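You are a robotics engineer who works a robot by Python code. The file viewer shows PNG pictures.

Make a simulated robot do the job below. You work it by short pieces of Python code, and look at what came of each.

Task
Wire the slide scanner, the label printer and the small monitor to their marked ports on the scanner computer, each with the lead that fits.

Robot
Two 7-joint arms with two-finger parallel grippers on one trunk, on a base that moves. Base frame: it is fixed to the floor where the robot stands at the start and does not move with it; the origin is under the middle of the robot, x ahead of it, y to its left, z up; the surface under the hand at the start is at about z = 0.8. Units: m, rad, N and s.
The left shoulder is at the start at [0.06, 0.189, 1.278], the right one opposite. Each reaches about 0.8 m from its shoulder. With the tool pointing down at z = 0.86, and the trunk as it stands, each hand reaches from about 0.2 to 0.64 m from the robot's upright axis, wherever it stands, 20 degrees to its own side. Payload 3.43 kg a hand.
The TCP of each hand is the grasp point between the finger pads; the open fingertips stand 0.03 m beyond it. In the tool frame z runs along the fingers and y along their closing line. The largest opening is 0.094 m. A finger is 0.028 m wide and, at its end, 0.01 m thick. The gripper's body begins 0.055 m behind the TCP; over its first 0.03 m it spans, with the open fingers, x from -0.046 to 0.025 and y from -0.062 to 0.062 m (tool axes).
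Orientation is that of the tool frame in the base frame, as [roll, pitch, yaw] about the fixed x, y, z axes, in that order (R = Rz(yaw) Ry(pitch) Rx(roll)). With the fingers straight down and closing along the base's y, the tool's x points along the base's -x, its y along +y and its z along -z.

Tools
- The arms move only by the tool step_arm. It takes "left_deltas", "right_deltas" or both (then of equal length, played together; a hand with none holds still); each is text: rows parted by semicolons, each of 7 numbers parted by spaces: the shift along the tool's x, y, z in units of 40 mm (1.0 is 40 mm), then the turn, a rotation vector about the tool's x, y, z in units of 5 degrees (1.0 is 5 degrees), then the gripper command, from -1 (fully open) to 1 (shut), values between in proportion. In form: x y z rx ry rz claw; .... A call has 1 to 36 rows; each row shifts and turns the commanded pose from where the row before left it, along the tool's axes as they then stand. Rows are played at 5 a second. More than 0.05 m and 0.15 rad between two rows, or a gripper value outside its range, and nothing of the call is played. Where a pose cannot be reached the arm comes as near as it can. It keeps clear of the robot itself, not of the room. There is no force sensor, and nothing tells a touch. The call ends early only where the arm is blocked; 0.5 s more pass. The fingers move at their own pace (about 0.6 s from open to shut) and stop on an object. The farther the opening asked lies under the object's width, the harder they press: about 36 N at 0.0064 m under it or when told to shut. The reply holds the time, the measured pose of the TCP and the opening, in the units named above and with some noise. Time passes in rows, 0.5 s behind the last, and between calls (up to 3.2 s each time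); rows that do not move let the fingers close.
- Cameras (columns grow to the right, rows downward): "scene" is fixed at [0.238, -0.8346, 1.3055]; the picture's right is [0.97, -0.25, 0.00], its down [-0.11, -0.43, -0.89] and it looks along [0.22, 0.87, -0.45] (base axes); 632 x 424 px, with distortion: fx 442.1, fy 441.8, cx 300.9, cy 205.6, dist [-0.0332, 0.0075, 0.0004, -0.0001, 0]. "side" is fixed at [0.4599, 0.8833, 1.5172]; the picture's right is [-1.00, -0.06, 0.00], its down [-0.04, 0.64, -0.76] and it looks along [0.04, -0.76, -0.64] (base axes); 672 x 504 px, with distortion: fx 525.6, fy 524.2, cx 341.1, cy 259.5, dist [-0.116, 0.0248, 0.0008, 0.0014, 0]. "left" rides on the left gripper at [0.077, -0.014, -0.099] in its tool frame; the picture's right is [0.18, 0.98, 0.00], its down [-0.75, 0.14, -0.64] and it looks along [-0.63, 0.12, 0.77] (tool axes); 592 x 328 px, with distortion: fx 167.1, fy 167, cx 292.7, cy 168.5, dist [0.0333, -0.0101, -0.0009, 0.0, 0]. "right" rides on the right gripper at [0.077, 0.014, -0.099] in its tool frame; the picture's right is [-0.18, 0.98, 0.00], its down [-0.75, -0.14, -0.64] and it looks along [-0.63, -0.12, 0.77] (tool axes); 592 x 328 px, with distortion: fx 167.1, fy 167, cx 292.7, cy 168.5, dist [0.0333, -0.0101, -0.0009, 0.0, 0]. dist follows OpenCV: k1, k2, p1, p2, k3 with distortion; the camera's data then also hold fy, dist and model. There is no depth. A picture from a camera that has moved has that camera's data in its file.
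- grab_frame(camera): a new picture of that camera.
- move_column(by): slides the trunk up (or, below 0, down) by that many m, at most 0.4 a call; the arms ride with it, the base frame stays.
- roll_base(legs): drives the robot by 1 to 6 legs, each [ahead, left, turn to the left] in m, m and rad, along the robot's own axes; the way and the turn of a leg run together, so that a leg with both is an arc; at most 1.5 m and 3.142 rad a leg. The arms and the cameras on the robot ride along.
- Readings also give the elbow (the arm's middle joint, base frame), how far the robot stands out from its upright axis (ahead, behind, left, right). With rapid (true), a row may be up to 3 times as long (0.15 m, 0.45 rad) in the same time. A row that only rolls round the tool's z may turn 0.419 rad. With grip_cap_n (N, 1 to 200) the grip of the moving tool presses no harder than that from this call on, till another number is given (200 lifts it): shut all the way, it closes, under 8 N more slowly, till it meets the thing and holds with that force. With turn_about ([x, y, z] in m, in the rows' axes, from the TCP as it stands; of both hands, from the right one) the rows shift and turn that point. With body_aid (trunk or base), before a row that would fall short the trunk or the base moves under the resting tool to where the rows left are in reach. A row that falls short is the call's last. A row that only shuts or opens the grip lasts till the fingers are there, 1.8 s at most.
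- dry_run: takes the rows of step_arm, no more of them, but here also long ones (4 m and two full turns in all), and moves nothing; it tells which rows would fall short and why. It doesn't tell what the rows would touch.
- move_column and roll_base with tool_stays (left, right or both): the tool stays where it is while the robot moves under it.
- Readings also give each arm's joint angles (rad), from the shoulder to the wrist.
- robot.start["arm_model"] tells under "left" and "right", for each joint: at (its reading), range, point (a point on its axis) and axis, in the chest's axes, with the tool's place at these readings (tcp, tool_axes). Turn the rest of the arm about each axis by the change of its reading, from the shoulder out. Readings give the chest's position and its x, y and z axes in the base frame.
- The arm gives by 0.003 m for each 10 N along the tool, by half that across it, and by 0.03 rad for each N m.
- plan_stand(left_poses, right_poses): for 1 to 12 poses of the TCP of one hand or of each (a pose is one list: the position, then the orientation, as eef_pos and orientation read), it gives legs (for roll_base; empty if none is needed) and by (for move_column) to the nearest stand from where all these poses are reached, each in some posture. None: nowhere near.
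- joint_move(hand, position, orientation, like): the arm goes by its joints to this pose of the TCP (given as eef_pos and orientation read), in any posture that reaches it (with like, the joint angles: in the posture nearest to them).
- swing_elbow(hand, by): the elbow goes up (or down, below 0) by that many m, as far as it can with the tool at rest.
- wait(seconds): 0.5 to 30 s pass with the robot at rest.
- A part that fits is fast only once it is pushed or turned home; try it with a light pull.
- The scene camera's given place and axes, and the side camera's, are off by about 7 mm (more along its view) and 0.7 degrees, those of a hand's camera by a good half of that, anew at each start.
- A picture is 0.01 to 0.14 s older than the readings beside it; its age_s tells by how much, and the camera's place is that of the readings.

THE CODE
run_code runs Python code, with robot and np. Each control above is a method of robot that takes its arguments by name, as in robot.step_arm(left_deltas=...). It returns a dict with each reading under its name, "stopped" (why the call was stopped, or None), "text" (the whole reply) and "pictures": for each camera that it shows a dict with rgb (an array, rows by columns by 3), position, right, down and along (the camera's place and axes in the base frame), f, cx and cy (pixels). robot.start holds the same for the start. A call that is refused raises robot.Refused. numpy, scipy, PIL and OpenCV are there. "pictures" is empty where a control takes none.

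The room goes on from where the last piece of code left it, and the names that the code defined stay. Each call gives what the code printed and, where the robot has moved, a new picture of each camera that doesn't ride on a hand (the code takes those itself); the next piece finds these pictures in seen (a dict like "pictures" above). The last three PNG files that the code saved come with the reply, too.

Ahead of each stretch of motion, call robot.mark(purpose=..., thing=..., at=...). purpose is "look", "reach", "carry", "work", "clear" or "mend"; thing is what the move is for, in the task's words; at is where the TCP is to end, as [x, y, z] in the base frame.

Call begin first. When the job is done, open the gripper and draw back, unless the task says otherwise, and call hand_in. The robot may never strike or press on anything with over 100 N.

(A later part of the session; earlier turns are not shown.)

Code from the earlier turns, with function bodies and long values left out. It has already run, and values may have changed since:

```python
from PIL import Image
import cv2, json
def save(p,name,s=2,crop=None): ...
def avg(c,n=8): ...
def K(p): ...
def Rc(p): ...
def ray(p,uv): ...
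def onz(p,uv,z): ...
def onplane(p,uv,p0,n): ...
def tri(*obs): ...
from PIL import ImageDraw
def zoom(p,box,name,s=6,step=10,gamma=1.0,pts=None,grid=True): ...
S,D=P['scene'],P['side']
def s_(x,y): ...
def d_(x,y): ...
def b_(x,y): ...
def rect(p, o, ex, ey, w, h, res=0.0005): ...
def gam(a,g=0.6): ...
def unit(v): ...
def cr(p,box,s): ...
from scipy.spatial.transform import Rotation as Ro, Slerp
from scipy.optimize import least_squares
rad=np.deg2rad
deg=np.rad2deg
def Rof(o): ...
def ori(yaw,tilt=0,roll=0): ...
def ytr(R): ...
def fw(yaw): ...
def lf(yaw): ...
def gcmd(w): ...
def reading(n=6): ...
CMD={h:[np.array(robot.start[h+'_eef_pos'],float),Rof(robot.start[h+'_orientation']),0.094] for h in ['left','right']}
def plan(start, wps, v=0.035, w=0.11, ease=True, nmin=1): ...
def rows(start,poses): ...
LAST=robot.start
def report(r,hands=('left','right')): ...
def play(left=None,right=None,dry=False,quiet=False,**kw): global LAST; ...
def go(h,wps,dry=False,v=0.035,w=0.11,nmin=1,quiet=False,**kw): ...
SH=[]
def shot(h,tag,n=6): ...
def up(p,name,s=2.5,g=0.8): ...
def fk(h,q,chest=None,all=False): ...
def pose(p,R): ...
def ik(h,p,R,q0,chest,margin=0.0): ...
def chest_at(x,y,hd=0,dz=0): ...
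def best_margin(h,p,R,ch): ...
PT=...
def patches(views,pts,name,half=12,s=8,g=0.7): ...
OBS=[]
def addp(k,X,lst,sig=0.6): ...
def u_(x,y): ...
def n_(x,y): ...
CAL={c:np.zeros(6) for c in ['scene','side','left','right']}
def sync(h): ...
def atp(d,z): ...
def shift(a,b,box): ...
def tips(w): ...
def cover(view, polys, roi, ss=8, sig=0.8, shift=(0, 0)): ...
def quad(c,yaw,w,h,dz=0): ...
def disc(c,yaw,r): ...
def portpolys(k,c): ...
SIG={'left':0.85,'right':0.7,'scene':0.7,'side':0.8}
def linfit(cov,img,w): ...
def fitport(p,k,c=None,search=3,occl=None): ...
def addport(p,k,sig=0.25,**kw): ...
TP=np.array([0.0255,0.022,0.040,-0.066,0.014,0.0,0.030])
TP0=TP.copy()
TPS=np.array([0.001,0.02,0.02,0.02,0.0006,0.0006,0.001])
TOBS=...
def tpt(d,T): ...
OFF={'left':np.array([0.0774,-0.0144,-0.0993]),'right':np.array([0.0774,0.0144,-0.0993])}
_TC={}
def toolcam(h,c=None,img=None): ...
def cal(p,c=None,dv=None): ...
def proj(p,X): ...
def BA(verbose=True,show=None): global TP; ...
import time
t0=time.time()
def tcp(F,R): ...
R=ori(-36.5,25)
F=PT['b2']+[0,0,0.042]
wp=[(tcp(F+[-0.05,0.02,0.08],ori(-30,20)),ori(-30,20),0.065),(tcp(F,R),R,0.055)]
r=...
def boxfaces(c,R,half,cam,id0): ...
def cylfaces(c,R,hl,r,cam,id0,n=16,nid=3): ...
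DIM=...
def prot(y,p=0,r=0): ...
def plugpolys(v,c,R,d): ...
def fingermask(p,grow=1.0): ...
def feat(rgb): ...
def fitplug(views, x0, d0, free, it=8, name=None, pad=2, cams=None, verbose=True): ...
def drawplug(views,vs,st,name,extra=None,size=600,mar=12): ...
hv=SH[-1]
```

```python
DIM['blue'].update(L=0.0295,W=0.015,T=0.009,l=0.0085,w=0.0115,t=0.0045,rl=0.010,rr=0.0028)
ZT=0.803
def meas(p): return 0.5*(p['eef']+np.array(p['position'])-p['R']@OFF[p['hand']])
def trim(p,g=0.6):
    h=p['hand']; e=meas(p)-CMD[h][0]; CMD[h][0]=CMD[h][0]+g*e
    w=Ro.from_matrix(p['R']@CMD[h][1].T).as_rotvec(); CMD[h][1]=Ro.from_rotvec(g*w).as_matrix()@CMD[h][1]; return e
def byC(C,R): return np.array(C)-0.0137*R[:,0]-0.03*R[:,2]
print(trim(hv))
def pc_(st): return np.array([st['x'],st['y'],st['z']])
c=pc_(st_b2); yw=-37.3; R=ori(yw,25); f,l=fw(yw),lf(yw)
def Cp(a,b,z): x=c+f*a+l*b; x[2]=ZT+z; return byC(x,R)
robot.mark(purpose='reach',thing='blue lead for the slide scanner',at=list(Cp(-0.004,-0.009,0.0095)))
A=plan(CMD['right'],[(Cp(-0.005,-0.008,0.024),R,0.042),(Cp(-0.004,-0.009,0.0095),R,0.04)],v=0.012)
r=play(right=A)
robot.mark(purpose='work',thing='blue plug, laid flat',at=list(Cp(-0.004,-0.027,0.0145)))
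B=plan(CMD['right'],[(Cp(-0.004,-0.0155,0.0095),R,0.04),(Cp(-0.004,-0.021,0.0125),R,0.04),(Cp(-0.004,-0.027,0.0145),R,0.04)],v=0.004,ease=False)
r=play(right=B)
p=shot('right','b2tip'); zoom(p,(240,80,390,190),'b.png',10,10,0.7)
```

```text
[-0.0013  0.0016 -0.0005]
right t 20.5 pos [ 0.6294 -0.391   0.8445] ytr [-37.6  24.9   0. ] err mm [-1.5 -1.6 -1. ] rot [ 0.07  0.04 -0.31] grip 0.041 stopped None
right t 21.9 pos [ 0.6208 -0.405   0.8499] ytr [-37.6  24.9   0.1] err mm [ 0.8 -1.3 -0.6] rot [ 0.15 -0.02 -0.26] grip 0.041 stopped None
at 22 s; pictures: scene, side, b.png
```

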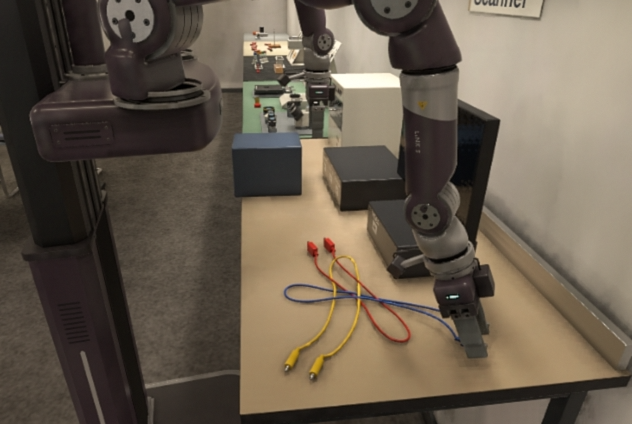

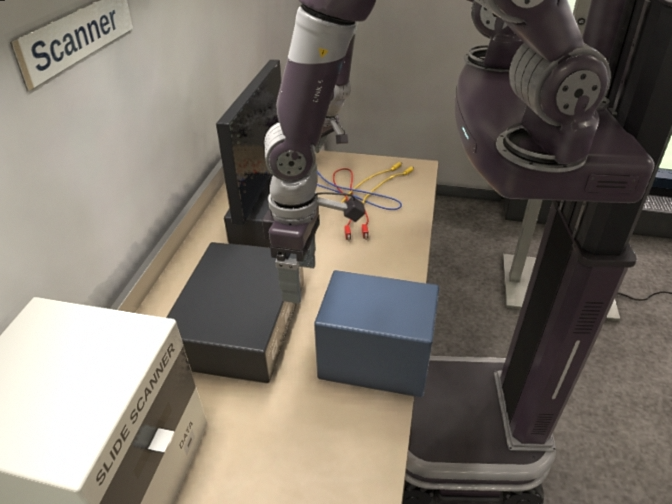

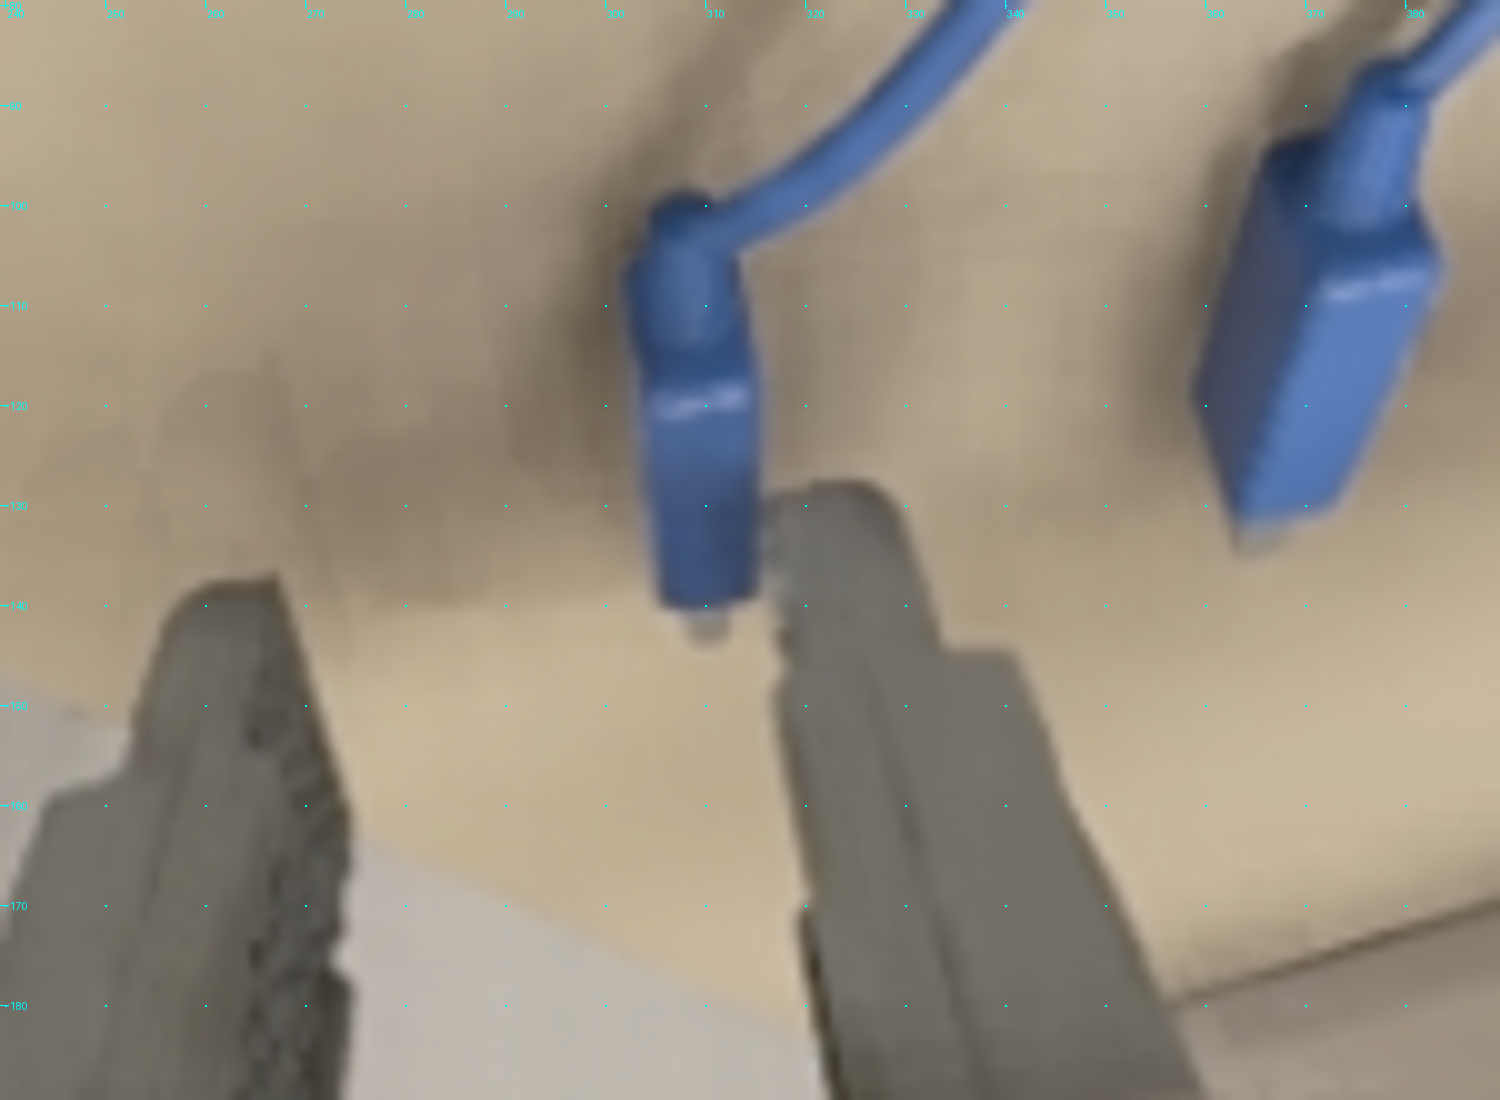

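```python
p=SH[-1]; print(trim(p,0.5))
c0=pc_(st_b2)-lf(-37.3)*0.0115
st=fitplug([p],[c0[0],c0[1],0.8108,-37.5,0,90],DIM['blue'],['x','y','yaw','roll'],name='a.png')
stb1=fitplug([p,hv],[*pc_(st_b1),-37,0,90],DIM['blue'],['x','y','z','yaw','L','W','T'],name='b.png')
cs=pc_(st); m=meas(p); Cn=m+p['R']@np.array([0.0137,p['grip']/2,0.03]); print('left finger corner rel plug',(Cn-cs)@fw(st['yaw']),(Cn-cs)@lf(st['yaw']),Cn[2]-cs[2])
zoom(p,(250,110,350,200),'c.png',12,10,0.7,pts=proj(toolcam('right'),[(x,s*p['grip']/2,0.03) for x in (.0137,-.0137) for s in (1,-1)]))
```

```text
[ 0.0005 -0.0009 -0.0005]
{'x': 0.6299, 'y': -0.3914, 'z': 0.8108, 'yaw': -40.4283, 'pitch': 0.0, 'roll': 91.5417} rms 11.68
{'x': 0.6646, 'y': -0.3535, 'z': 0.8092, 'yaw': -37.5963, 'pitch': 0.0, 'roll': 90.0, 'L': 0.0289, 'W': 0.0146, 'T': 0.0089} rms 7.7
left finger corner rel plug 0.0006226786335795874 0.004405238573956912 0.006234574855232822
at 22 s; pictures: a.png, b.png, c.png
```

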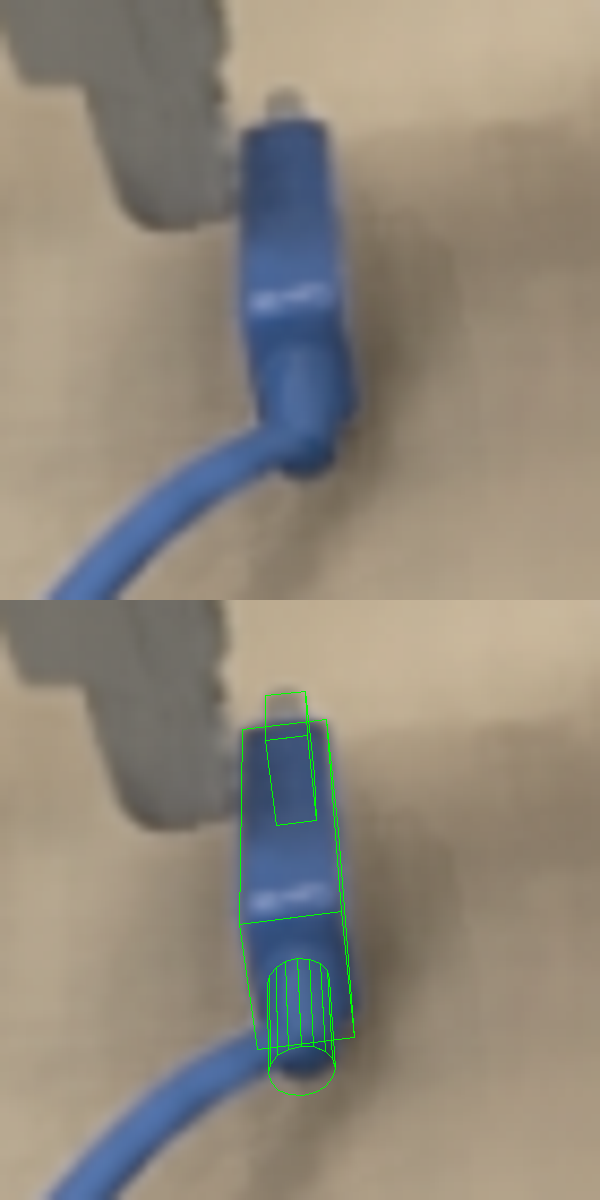

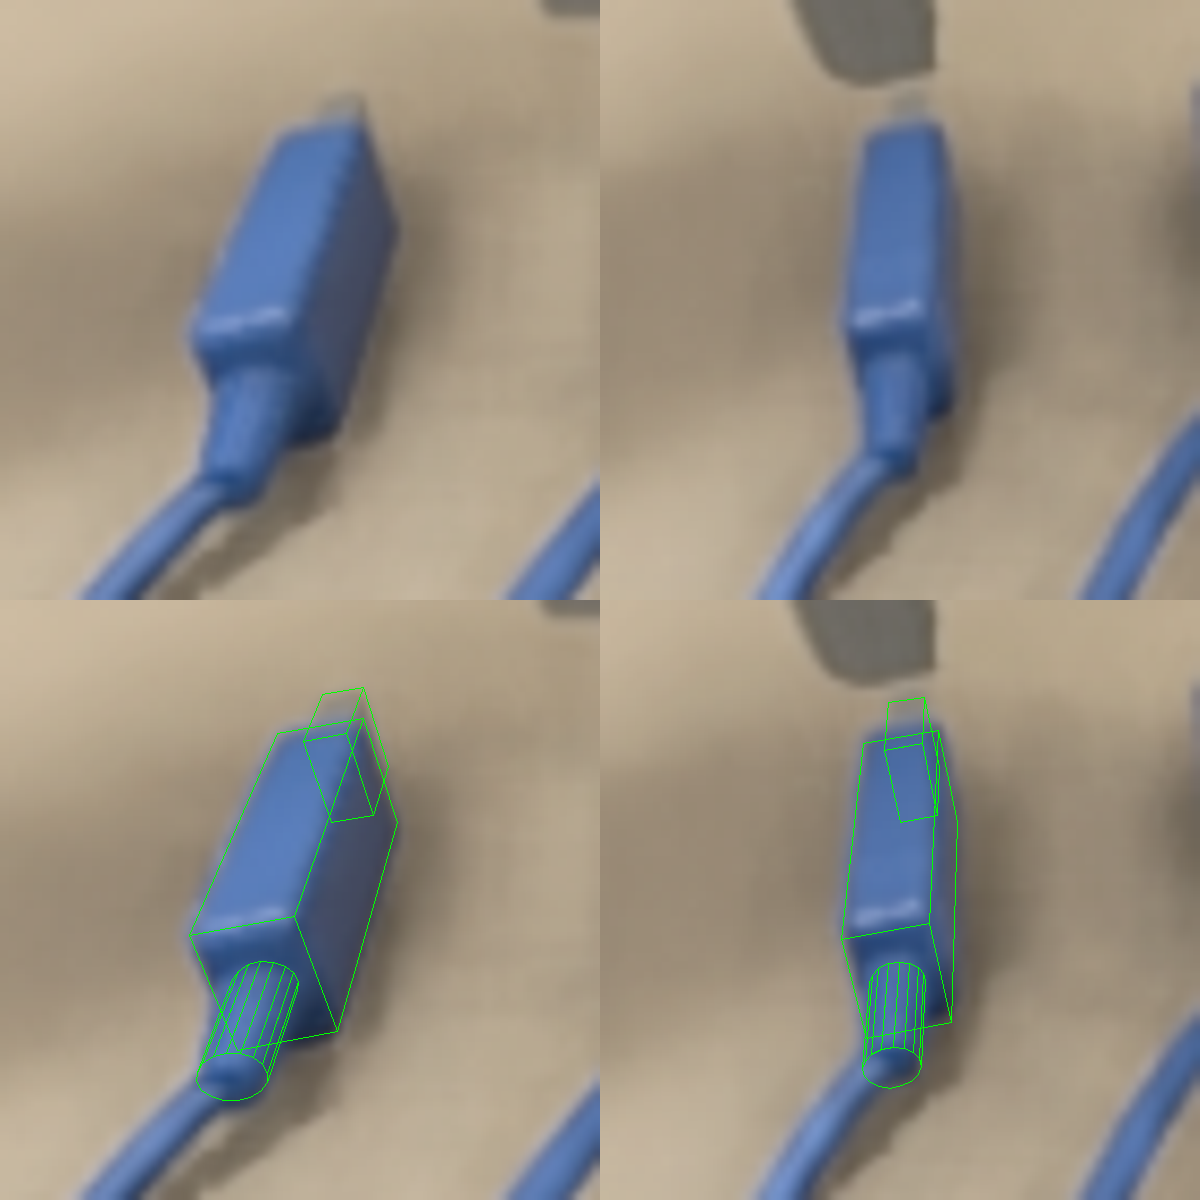

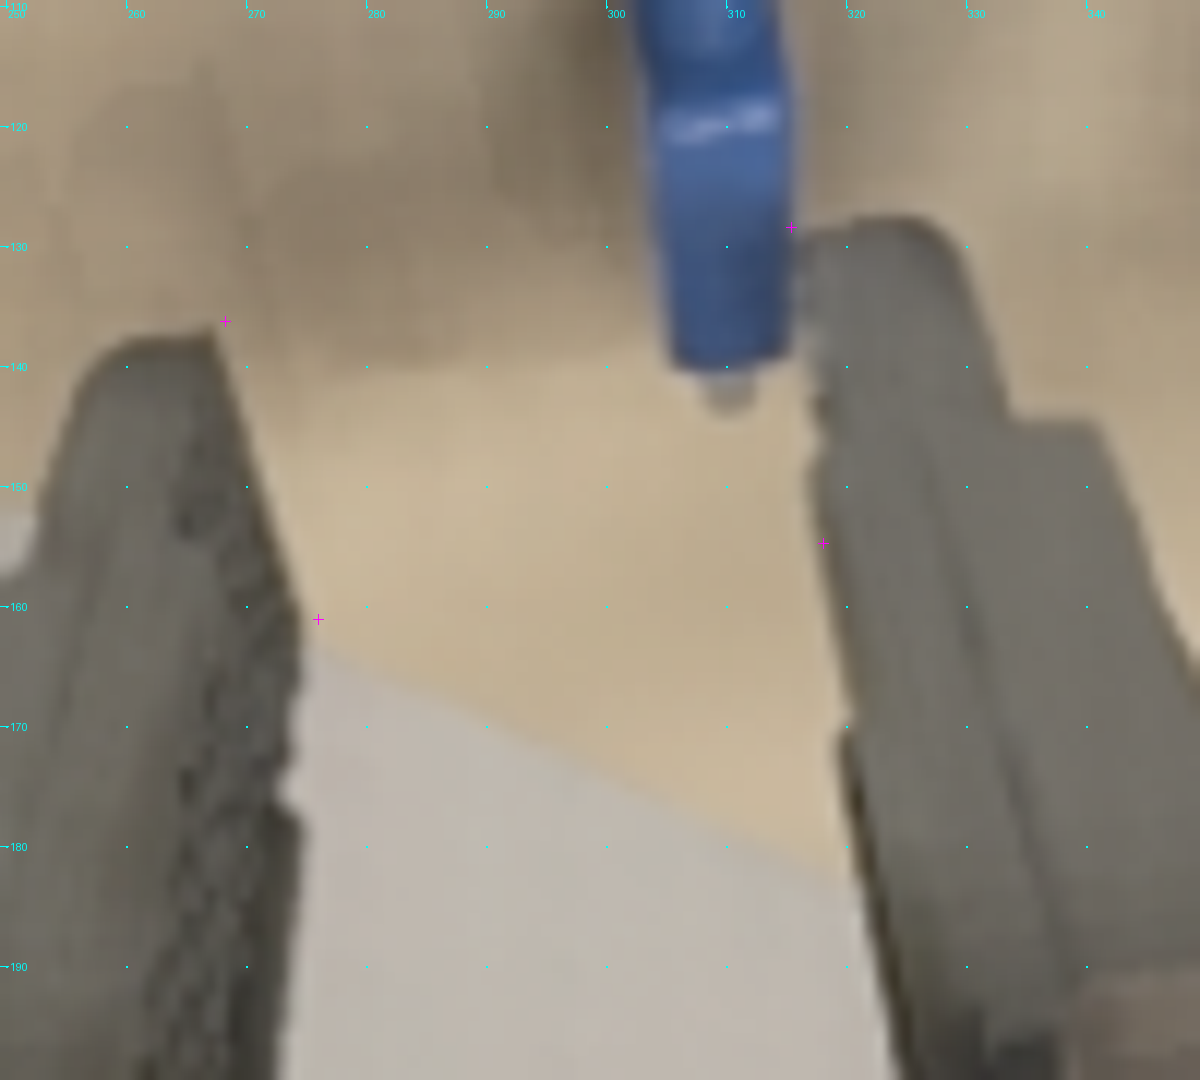

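```python
R=ori(-39,25); f,l=fw(-39),lf(-39)
C0=CMD['right'][0]+CMD['right'][1]@np.array([0.0137,0,0.03]); print(C0)
def Cq(a,b,z): x=C0+f*a+l*b; x[2]=z; return byC(x,R)
robot.mark(purpose='work',thing='blue plug, laid flat',at=list(Cq(-0.004,-0.003,0.8145)))
r=play(right=[[Cq(-0.001,0,0.8205),R,0.04],[Cq(-0.004,-0.003,0.8205),R,0.04],[Cq(-0.004,-0.003,0.818),R,0.04],[Cq(-0.004,-0.003,0.816),R,0.04],[Cq(-0.004,-0.003,0.8145),R,0.04]])
p=shot('right','press'); print((meas(p)-CMD['right'][0])*1000); zoom(p,(250,80,370,190),'b.png',10,10,0.7)
```

```text
[ 0.6205 -0.4043  0.8172]
right t 23.1 pos [ 0.615  -0.4043  0.8502] ytr [-39.   24.9   0.2] err mm [-0.3 -0.4  2.7] rot [ 0.19 -0.06  0.03] grip 0.041 stopped None
[-0.3655 -0.1046  2.4802]
at 23 s; pictures: scene, side, b.png
```

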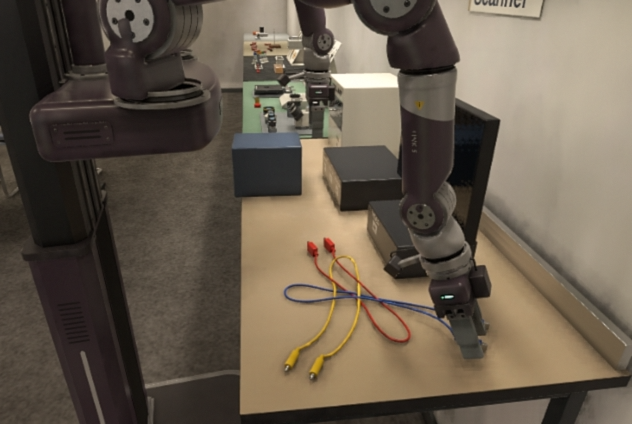

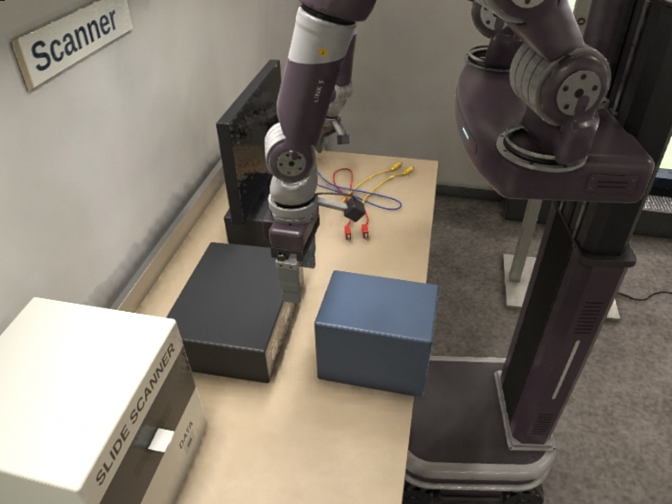

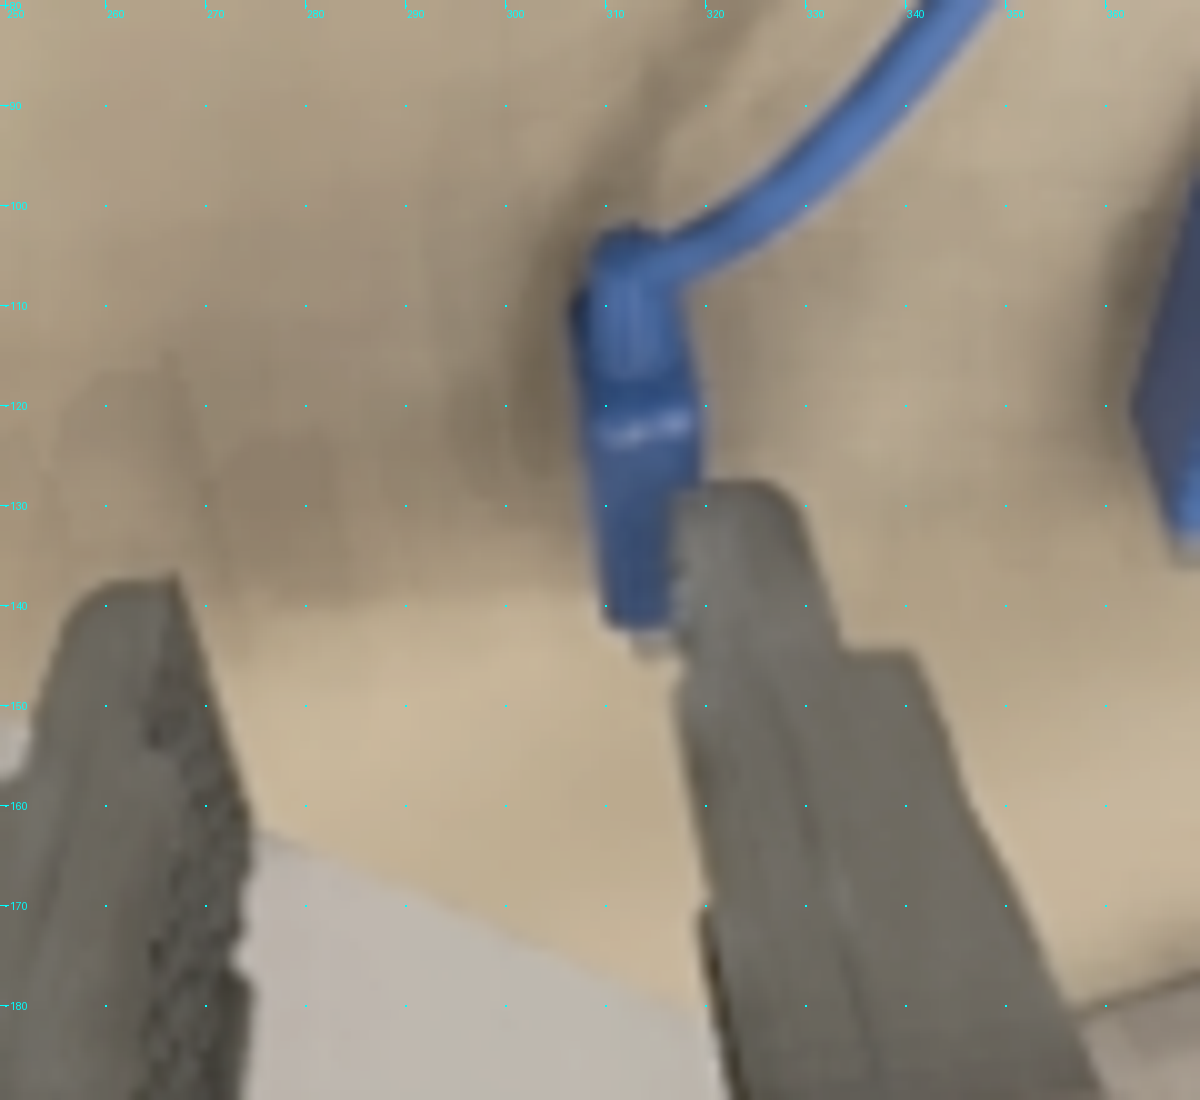

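```python
ZT=0.802
arc=[[Cq(-0.004,-0.003+0.0024+rr*np.sin(rad(a)),ZT+rr*np.cos(rad(a))),R,0.04] for a,rr in [(0,.0128),(12,.013),(25,.013),(37,.0132),(48,.0134),(58,.0137),(68,.014),(76,.0145)]]
robot.mark(purpose='work',thing='blue plug, laid flat',at=list(arc[-1][0]))
r=play(right=arc)
p=shot('right','rolled'); print((meas(p)-CMD['right'][0])*1000); zoom(p,(250,80,370,190),'b.png',10,10,0.7)
```

```text
right t 25.1 pos [ 0.6249 -0.3926  0.8391] ytr [-39.1  24.8   0.1] err mm [-0.7 -1.5  0.6] rot [ 0.18  0.1  -0.07] grip 0.041 stopped None
[-0.8327 -1.2797 -0.3268]
at 25 s; pictures: scene, side, b.png
```

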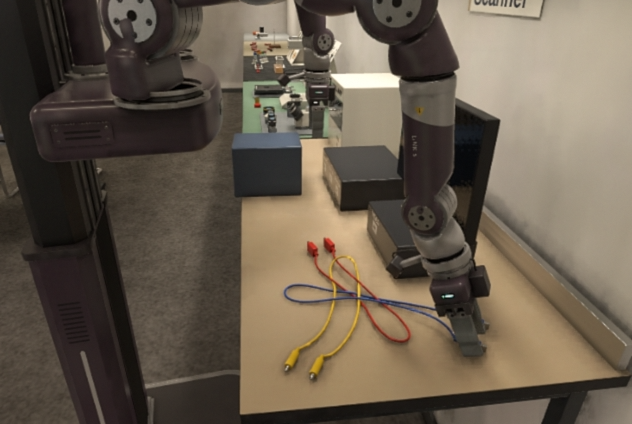

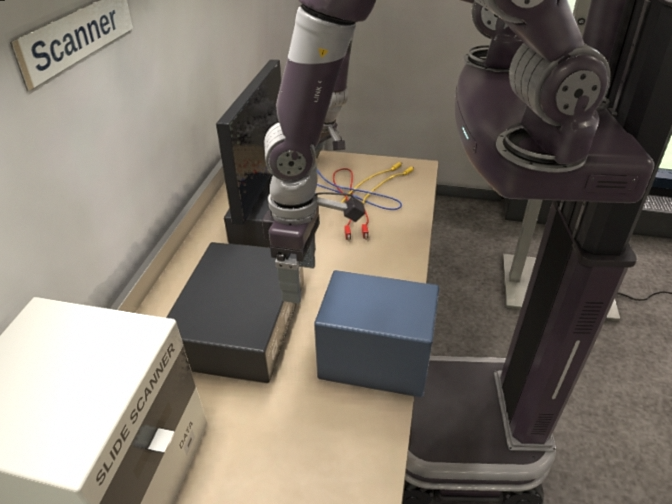

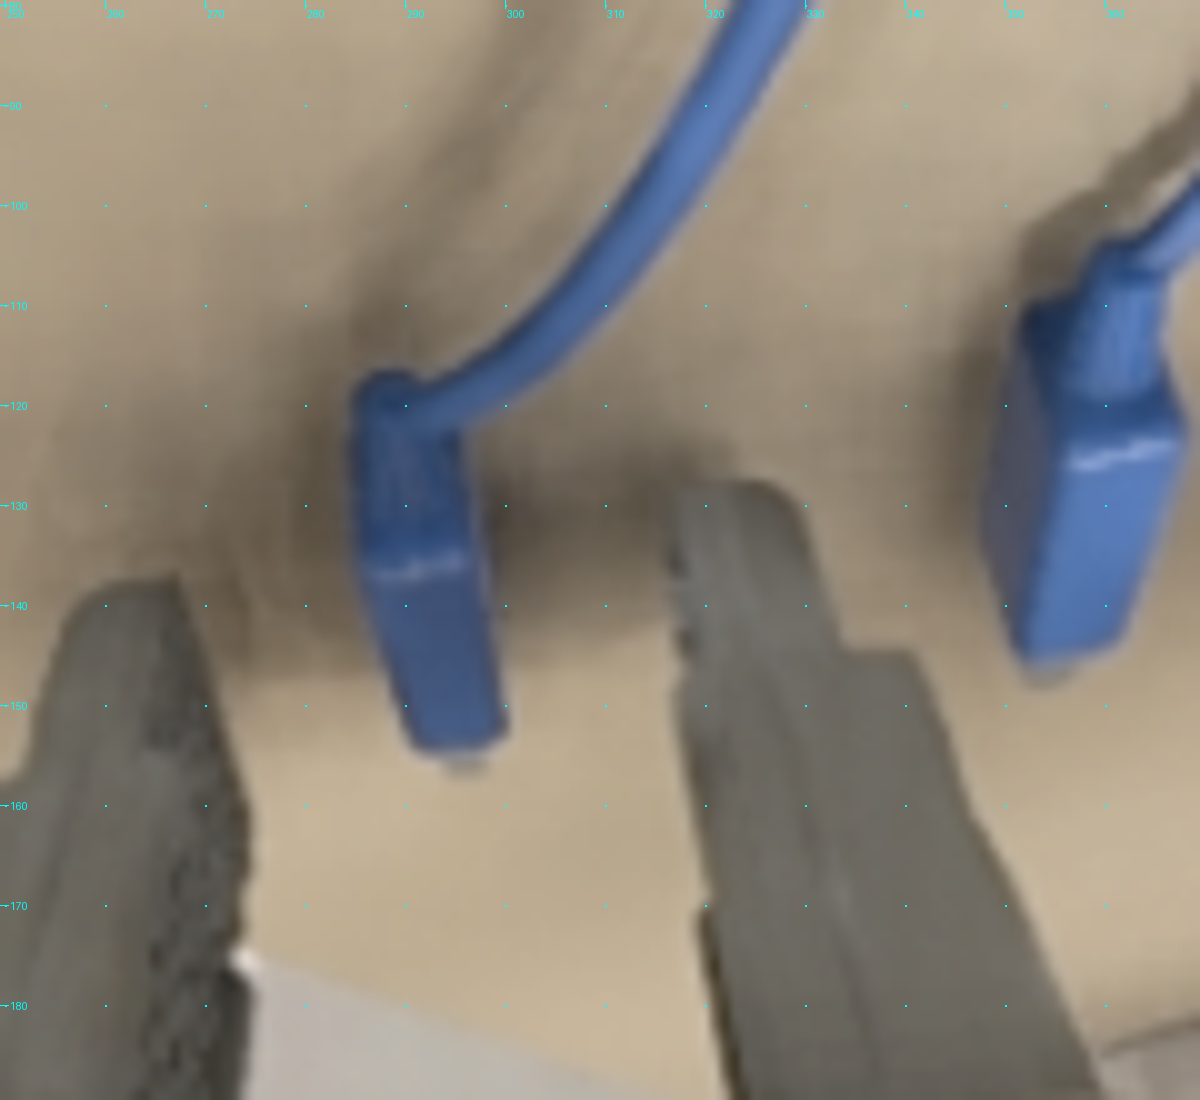

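```python
p=SH[-1]; trim(p,0.5)
DIM['blue'].update(L=0.029,W=0.015,T=0.009,rl=0.009)
c0=pc_(st)+fw(-39)*0.002-lf(-39)*0.003
st=fitplug([p],[c0[0],c0[1],0.8095,-39,0,90],DIM['blue'],['x','y','yaw'],name='a.png')
# lead lengths from the start picture
Sc=cal(S)
def plen(pts): 
    X=np.array([onz(Sc,s_(*q),0.806) for q in pts]); return np.linalg.norm(np.diff(X,axis=0),axis=1).sum(),X
print('blue',plen([(1085,1073),(1040,1010),(960,960),(800,915),(600,880),(470,890),(330,910),(260,900),(225,865),(250,832),(310,825),(470,855),(600,878),(800,912),(980,950),(1095,996)])[0])
print('yellow',plen([(290,1148),(370,1105),(430,1030),(470,900),(455,750),(475,695),(520,682),(570,705),(593,820),(595,950),(555,1070),(480,1160),(412,1180)])[0])
print('red',plen([(380,680),(390,740),(470,805),(570,880),(620,935),(680,1040),(750,1098),(820,1106),(848,1070),(810,1000),(680,890),(590,805),(480,700),(468,655)])[0])
def giver(cp,Rp,d,over=0.008,deep=0.0055):
    # plug frame Rp (x axis, y wide, z thin); tool z along -y (plug on edge: y up), closing across the flats
    Rt=np.stack([-Rp[:,0],-Rp[:,2],-Rp[:,1]],1)
    C=cp+Rp[:,0]*(d['L']/2-over)-Rp[:,1]*deep
    return byC(C,Rt),Rt
def taker(cp,Rp,d,tilt,front,deep):
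    Rt=Rp@ori(0,tilt); Cf=cp+Rp[:,0]*(-d['L']/2+front)-Rp[:,2]*deep
    return Cf+0.0137*Rt[:,0]-0.03*Rt[:,2],Rt
Rp=prot(st['yaw'],0,90); g0,Rg=giver(pc_(st),Rp,DIM['blue']); print(g0,ytr(Rg),np.linalg.det(Rg))
H=np.array([0.52,-0.04,0.98]); RH=prot(-5,0,135)
gH,RgH=giver(H,RH,DIM['blue']); RH2=RH@np.diag([1,-1,-1.])
tH,RtH=taker(H,RH2,DIM['blue'],25,0.0165,0.003); print(gH,ytr(RgH),tH,ytr(RtH))
A=plan(CMD['right'],[(g0+[0,0,0.02],Rg,0.03),(g0,Rg,0.03),(g0+[-0.03,0.02,0.08],Rg,0),(gH+[0,-0.15,0.02],ori(-15,0,25),0),(gH,RgH,0)])
B=plan(CMD['left'],[(tH-RtH[:,2]*0.1+[0.03,0.08,0],ori(-7,12,-25),0.04),(tH-RtH[:,2]*0.05,RtH,0.035),(tH,RtH,0.035)])
r=play(right=A,dry=True); r=play(left=B,dry=True); r=play(right=A,left=[CMD['left']]*(len(A)-8)+B,dry=True)
```

```text
{'x': 0.6268, 'y': -0.393, 'z': 0.8095, 'yaw': -41.9529, 'pitch': 0.0, 'roll': 90.0} rms 13.06
blue 0.6655693897947411
yellow 0.6101110834520662
red 0.5902297474755583
[ 0.6418 -0.4065  0.834 ] [-41.9529  -0.      -0.    ] 1.0
[ 0.5386 -0.059   0.9973] [-5. -0. 45.] [ 0.4981 -0.025   0.993 ] [ -5.  25. -45.]
right hand would fall short: row 4, 5 (row 4: joint 5 at its end (1 is at the shoulder); short by 0.003 m and 0.07 rad; another posture of the arm reaches the last pose; with body_aid the robot looks for a place from which the rows are in reach)
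every row is in reach
right hand would fall short: row 4, 5 (row 4: joint 5 at its end (1 is at the shoulder); short by 0.003 m and 0.07 rad; another posture of the arm reaches the last pose; with body_aid the robot looks for a place from which the rows are in reach)
at 25 s; pictures: scene, side, a.png
```

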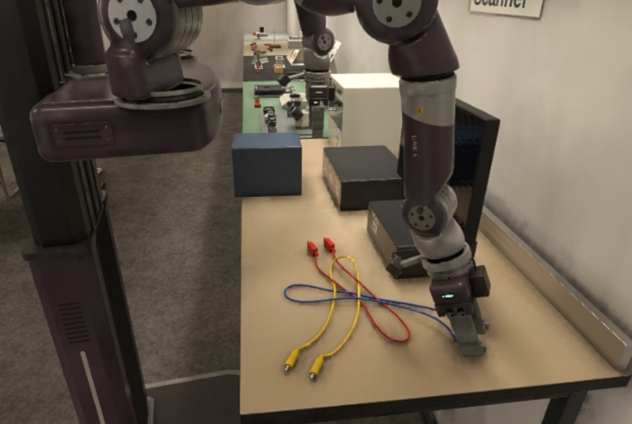

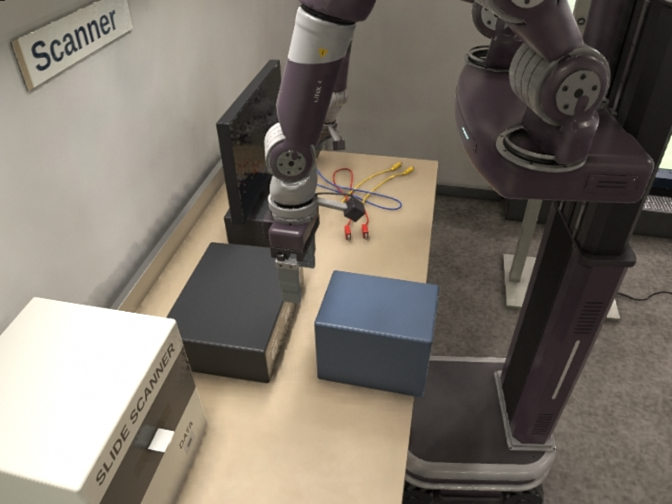

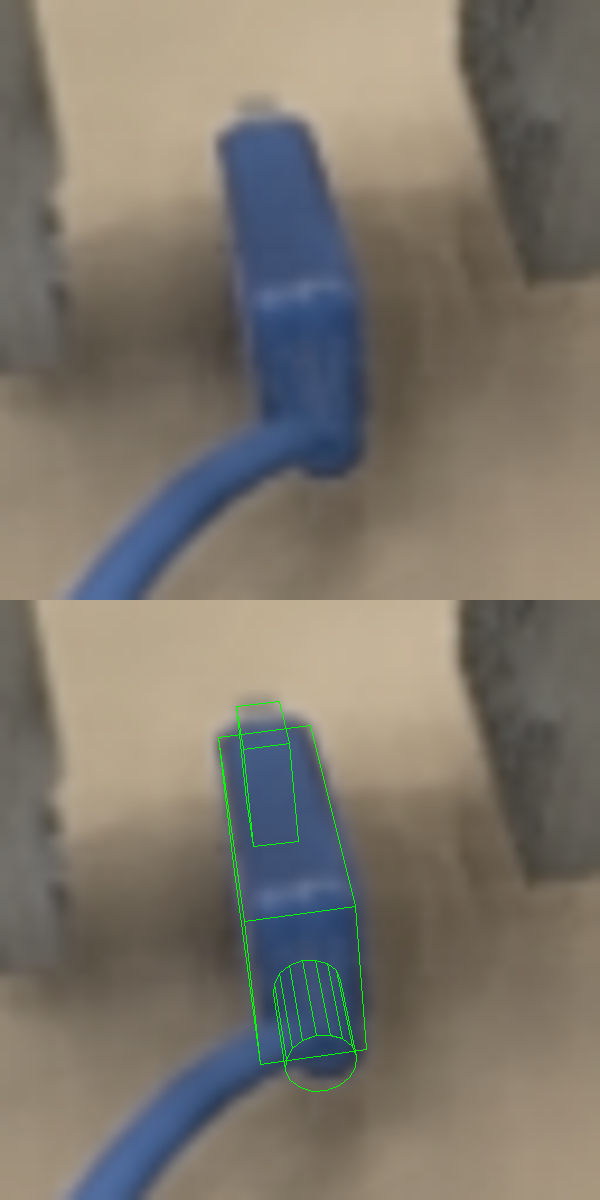

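```python
print(LAST['right_joint angles'],LAST['left_joint angles'])
def lean(yaw,tilt,az): return Ro.from_rotvec(-lf(az)*rad(tilt)).as_matrix()@ori(yaw)
def armaz(h,tcp_,R):
    ch=np.array(LAST['chest position'])+np.array(LAST['chest axes']).T@np.array([0.0586,0.189 if h=='left' else -0.188,0]); w=np.array(tcp_)-0.205*R[:,2]-ch
    return deg(np.arctan2(w[1],w[0]))
Fn=CMD['right'][0]+0.03*CMD['right'][1][:,2]; Fg=g0+0.03*Rg[:,2]
def inplane(h,F,yaw,tilt):
    az=yaw
    for i in range(4): R=lean(yaw,tilt,az); az=armaz(h,tcp(F,R),R)
    return tcp(F,R),R
w1=inplane('right',Fn*0.8+Fg*0.2+[0,0,0.004],-40,20); w2=inplane('right',Fn*0.4+Fg*0.6+[0,0,0.006],-41,8)
W=[(*w1,0.036),(*w2,0.032),(g0+[0,0,0.003],Rg,0.028),(g0,Rg,0.028)]
A1=plan(CMD['right'],W,v=0.012,w=0.07); print(len(A1))
A2=plan(A1[-1],[(g0+[-0.03,0.02,0.08],Rg,0),(gH+[0,-0.15,0.02],ori(-15,0,25),0),(gH,RgH,0)])
r=play(right=A1+A2,dry=True); r=play(right=A1+A2,left=[CMD['left']]*(len(A1+A2)-8)+B,dry=True)
```

```text
[0.407, 1.19, 0.424, 1.384, 0.389, -0.3, -0.122] [0.211, 0.604, 0.534, 1.695, -0.014, 0.307, -0.367]
10
every row is in reach
every row is in reach
at 25 s; pictures: scene, side
```

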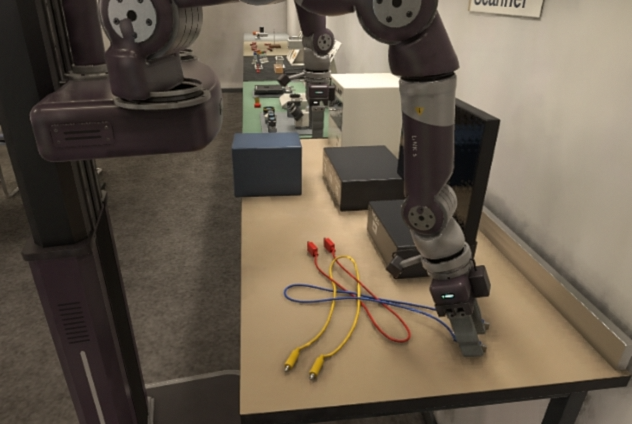

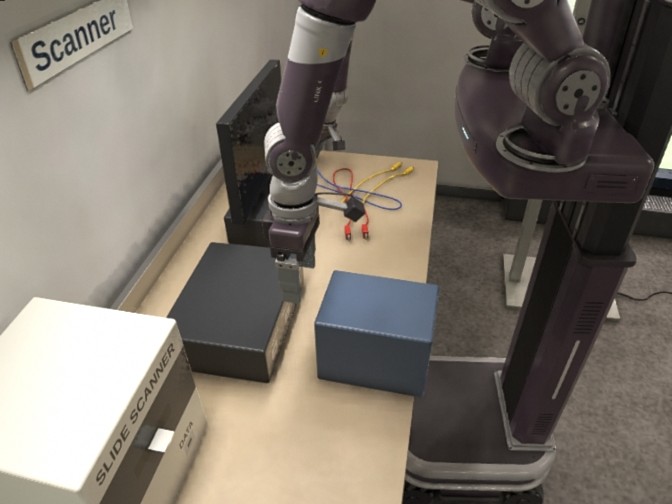

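```python
robot.mark(purpose='reach',thing='blue lead for the slide scanner',at=list(g0))
r=play(right=A1); print(r['right_joint angles'])
p=shot('right','b2pre'); print(trim(p,0.5))
st2=fitplug([p,SH[-2]],[*pc_(st),st['yaw'],0,90],DIM['blue'],['x','y','z','yaw','L','W','l'],name='a.png')
def intool(p,X): return p['R'].T@(np.array(X)-meas(p))
print(intool(p,pc_(st2)))
```

```text
right t 27.5 pos [ 0.6407 -0.4064  0.8343] ytr [-41.7   0.3  -0.2] err mm [-1.1  0.1  0.3] rot [-0.34 -0.08  0.21] grip 0.0277 stopped None
[0.468, 1.401, 0.218, 0.991, -0.007, 0.524, 0.269]
[-0.0011 -0.0001  0.0013]
{'x': 0.6313, 'y': -0.3982, 'z': 0.8045, 'yaw': -41.1249, 'pitch': 0.0, 'roll': 90.0, 'L': 0.0296, 'W': 0.0175, 'l': 0.0027} rms 11.33
[0.0127 0.0001 0.0307]
at 28 s; pictures: scene, side, a.png
```

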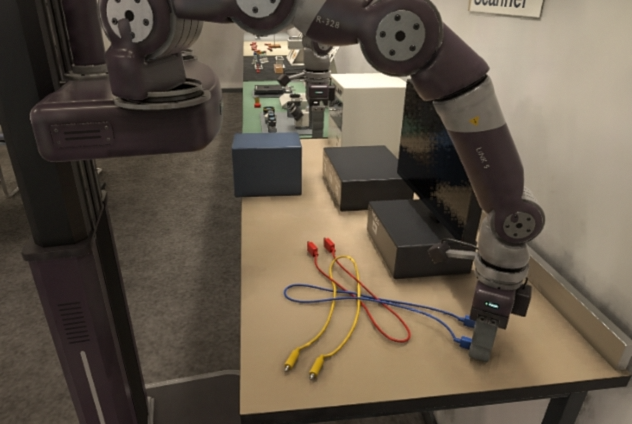

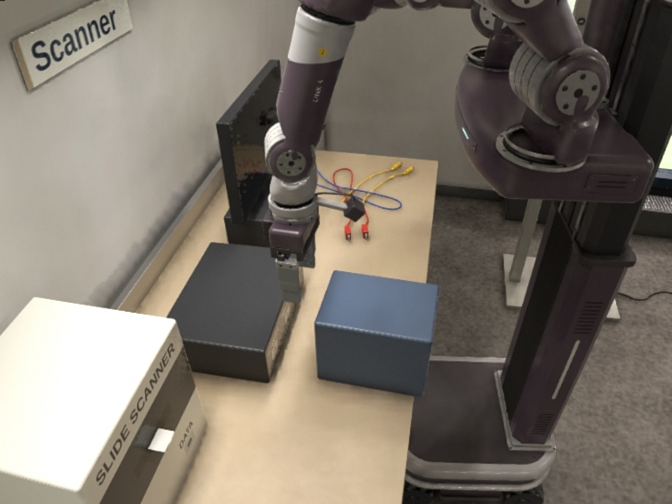

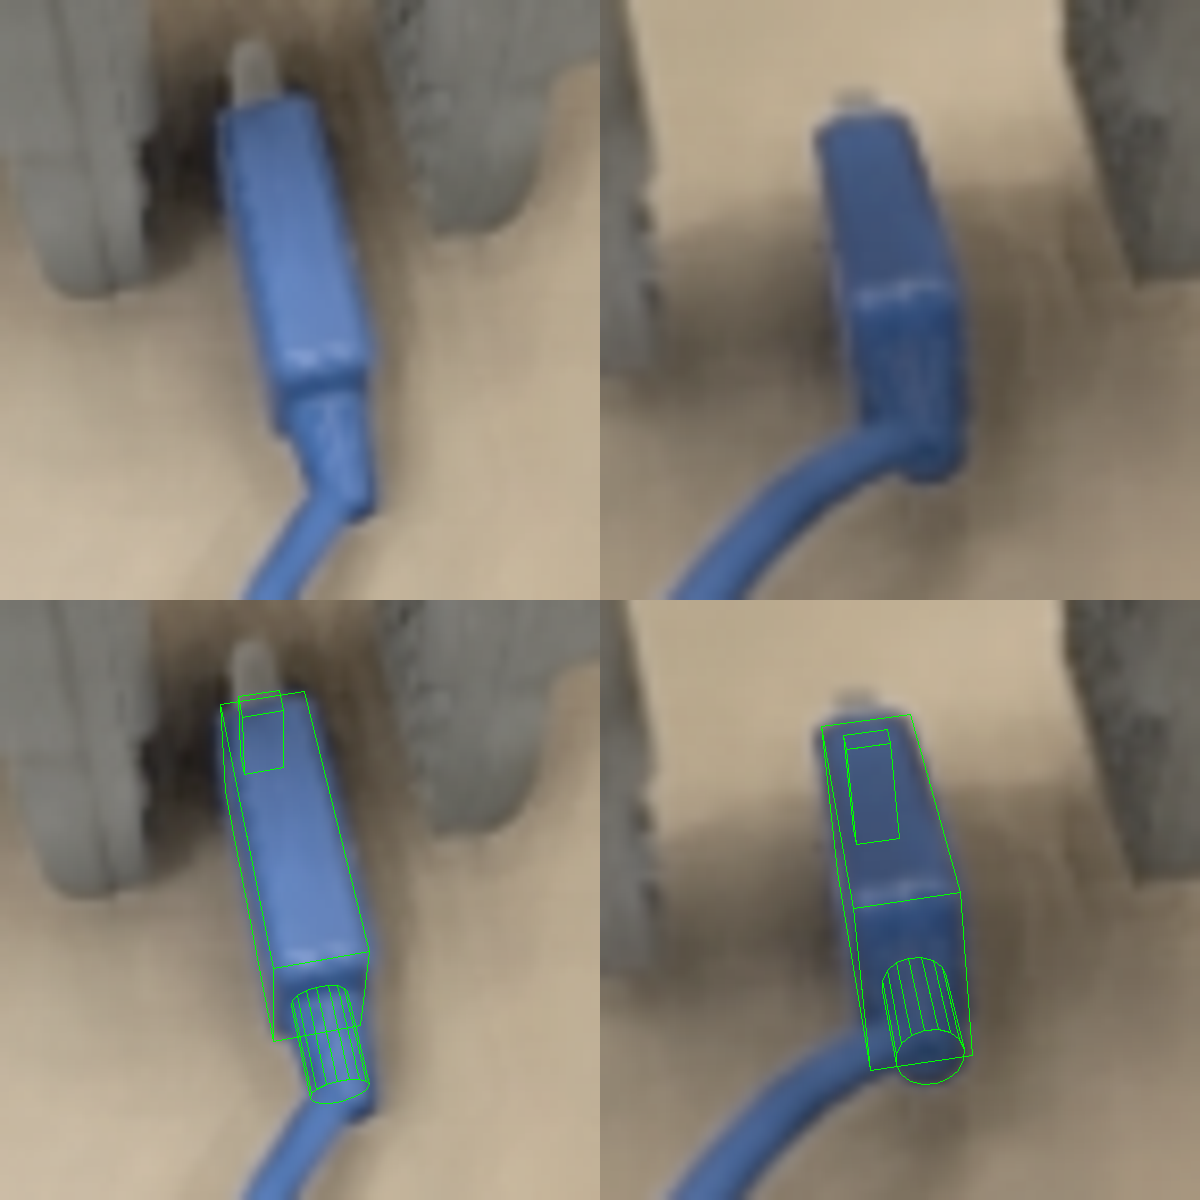

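```python
def fixed(c,n=8): q=avg(c,n); q['hand']=c; q['tag']='fixed%d'%LAST['clock']; return q
S3=fixed('scene'); p=SH[-1]
W3=[meas(p)+p['R']@np.array(t) for t in [(x,s*(p['grip']/2+y),z) for x in (.0137,-.0137) for s,y in ((-1,0.01),(-1,0)) for z in (0.03,0.008)]]
zoom(S3,(440,295,510,370),'a.png',16,10,0.6,pts=proj(cal(S3),W3))
s1=fitplug([p],[*pc_(st),st['yaw'],0,90],DIM['blue'],['x','y','yaw','L','l'],name='b.png'); print(intool(p,pc_(s1)))
s1b=fitplug([SH[-2]],[*pc_(st),st['yaw'],0,90],DIM['blue'],['x','y','yaw','L']); print(intool(p,pc_(s1b)))
zoom(p,(250,80,390,190),'c.png',10,10,0.7)
```

```text
{'x': 0.6296, 'y': -0.3964, 'z': 0.8095, 'yaw': -40.4937, 'pitch': 0.0, 'roll': 90.0, 'L': 0.029, 'l': 0.0043} rms 8.89
[0.0152 0.0002 0.0257]
{'x': 0.6266, 'y': -0.3927, 'z': 0.8095, 'yaw': -42.2997, 'pitch': 0.0, 'roll': 90.0, 'L': 0.0303} rms 13.47
[0.0199 0.001  0.0257]
at 28 s; pictures: a.png, b.png, c.png
```

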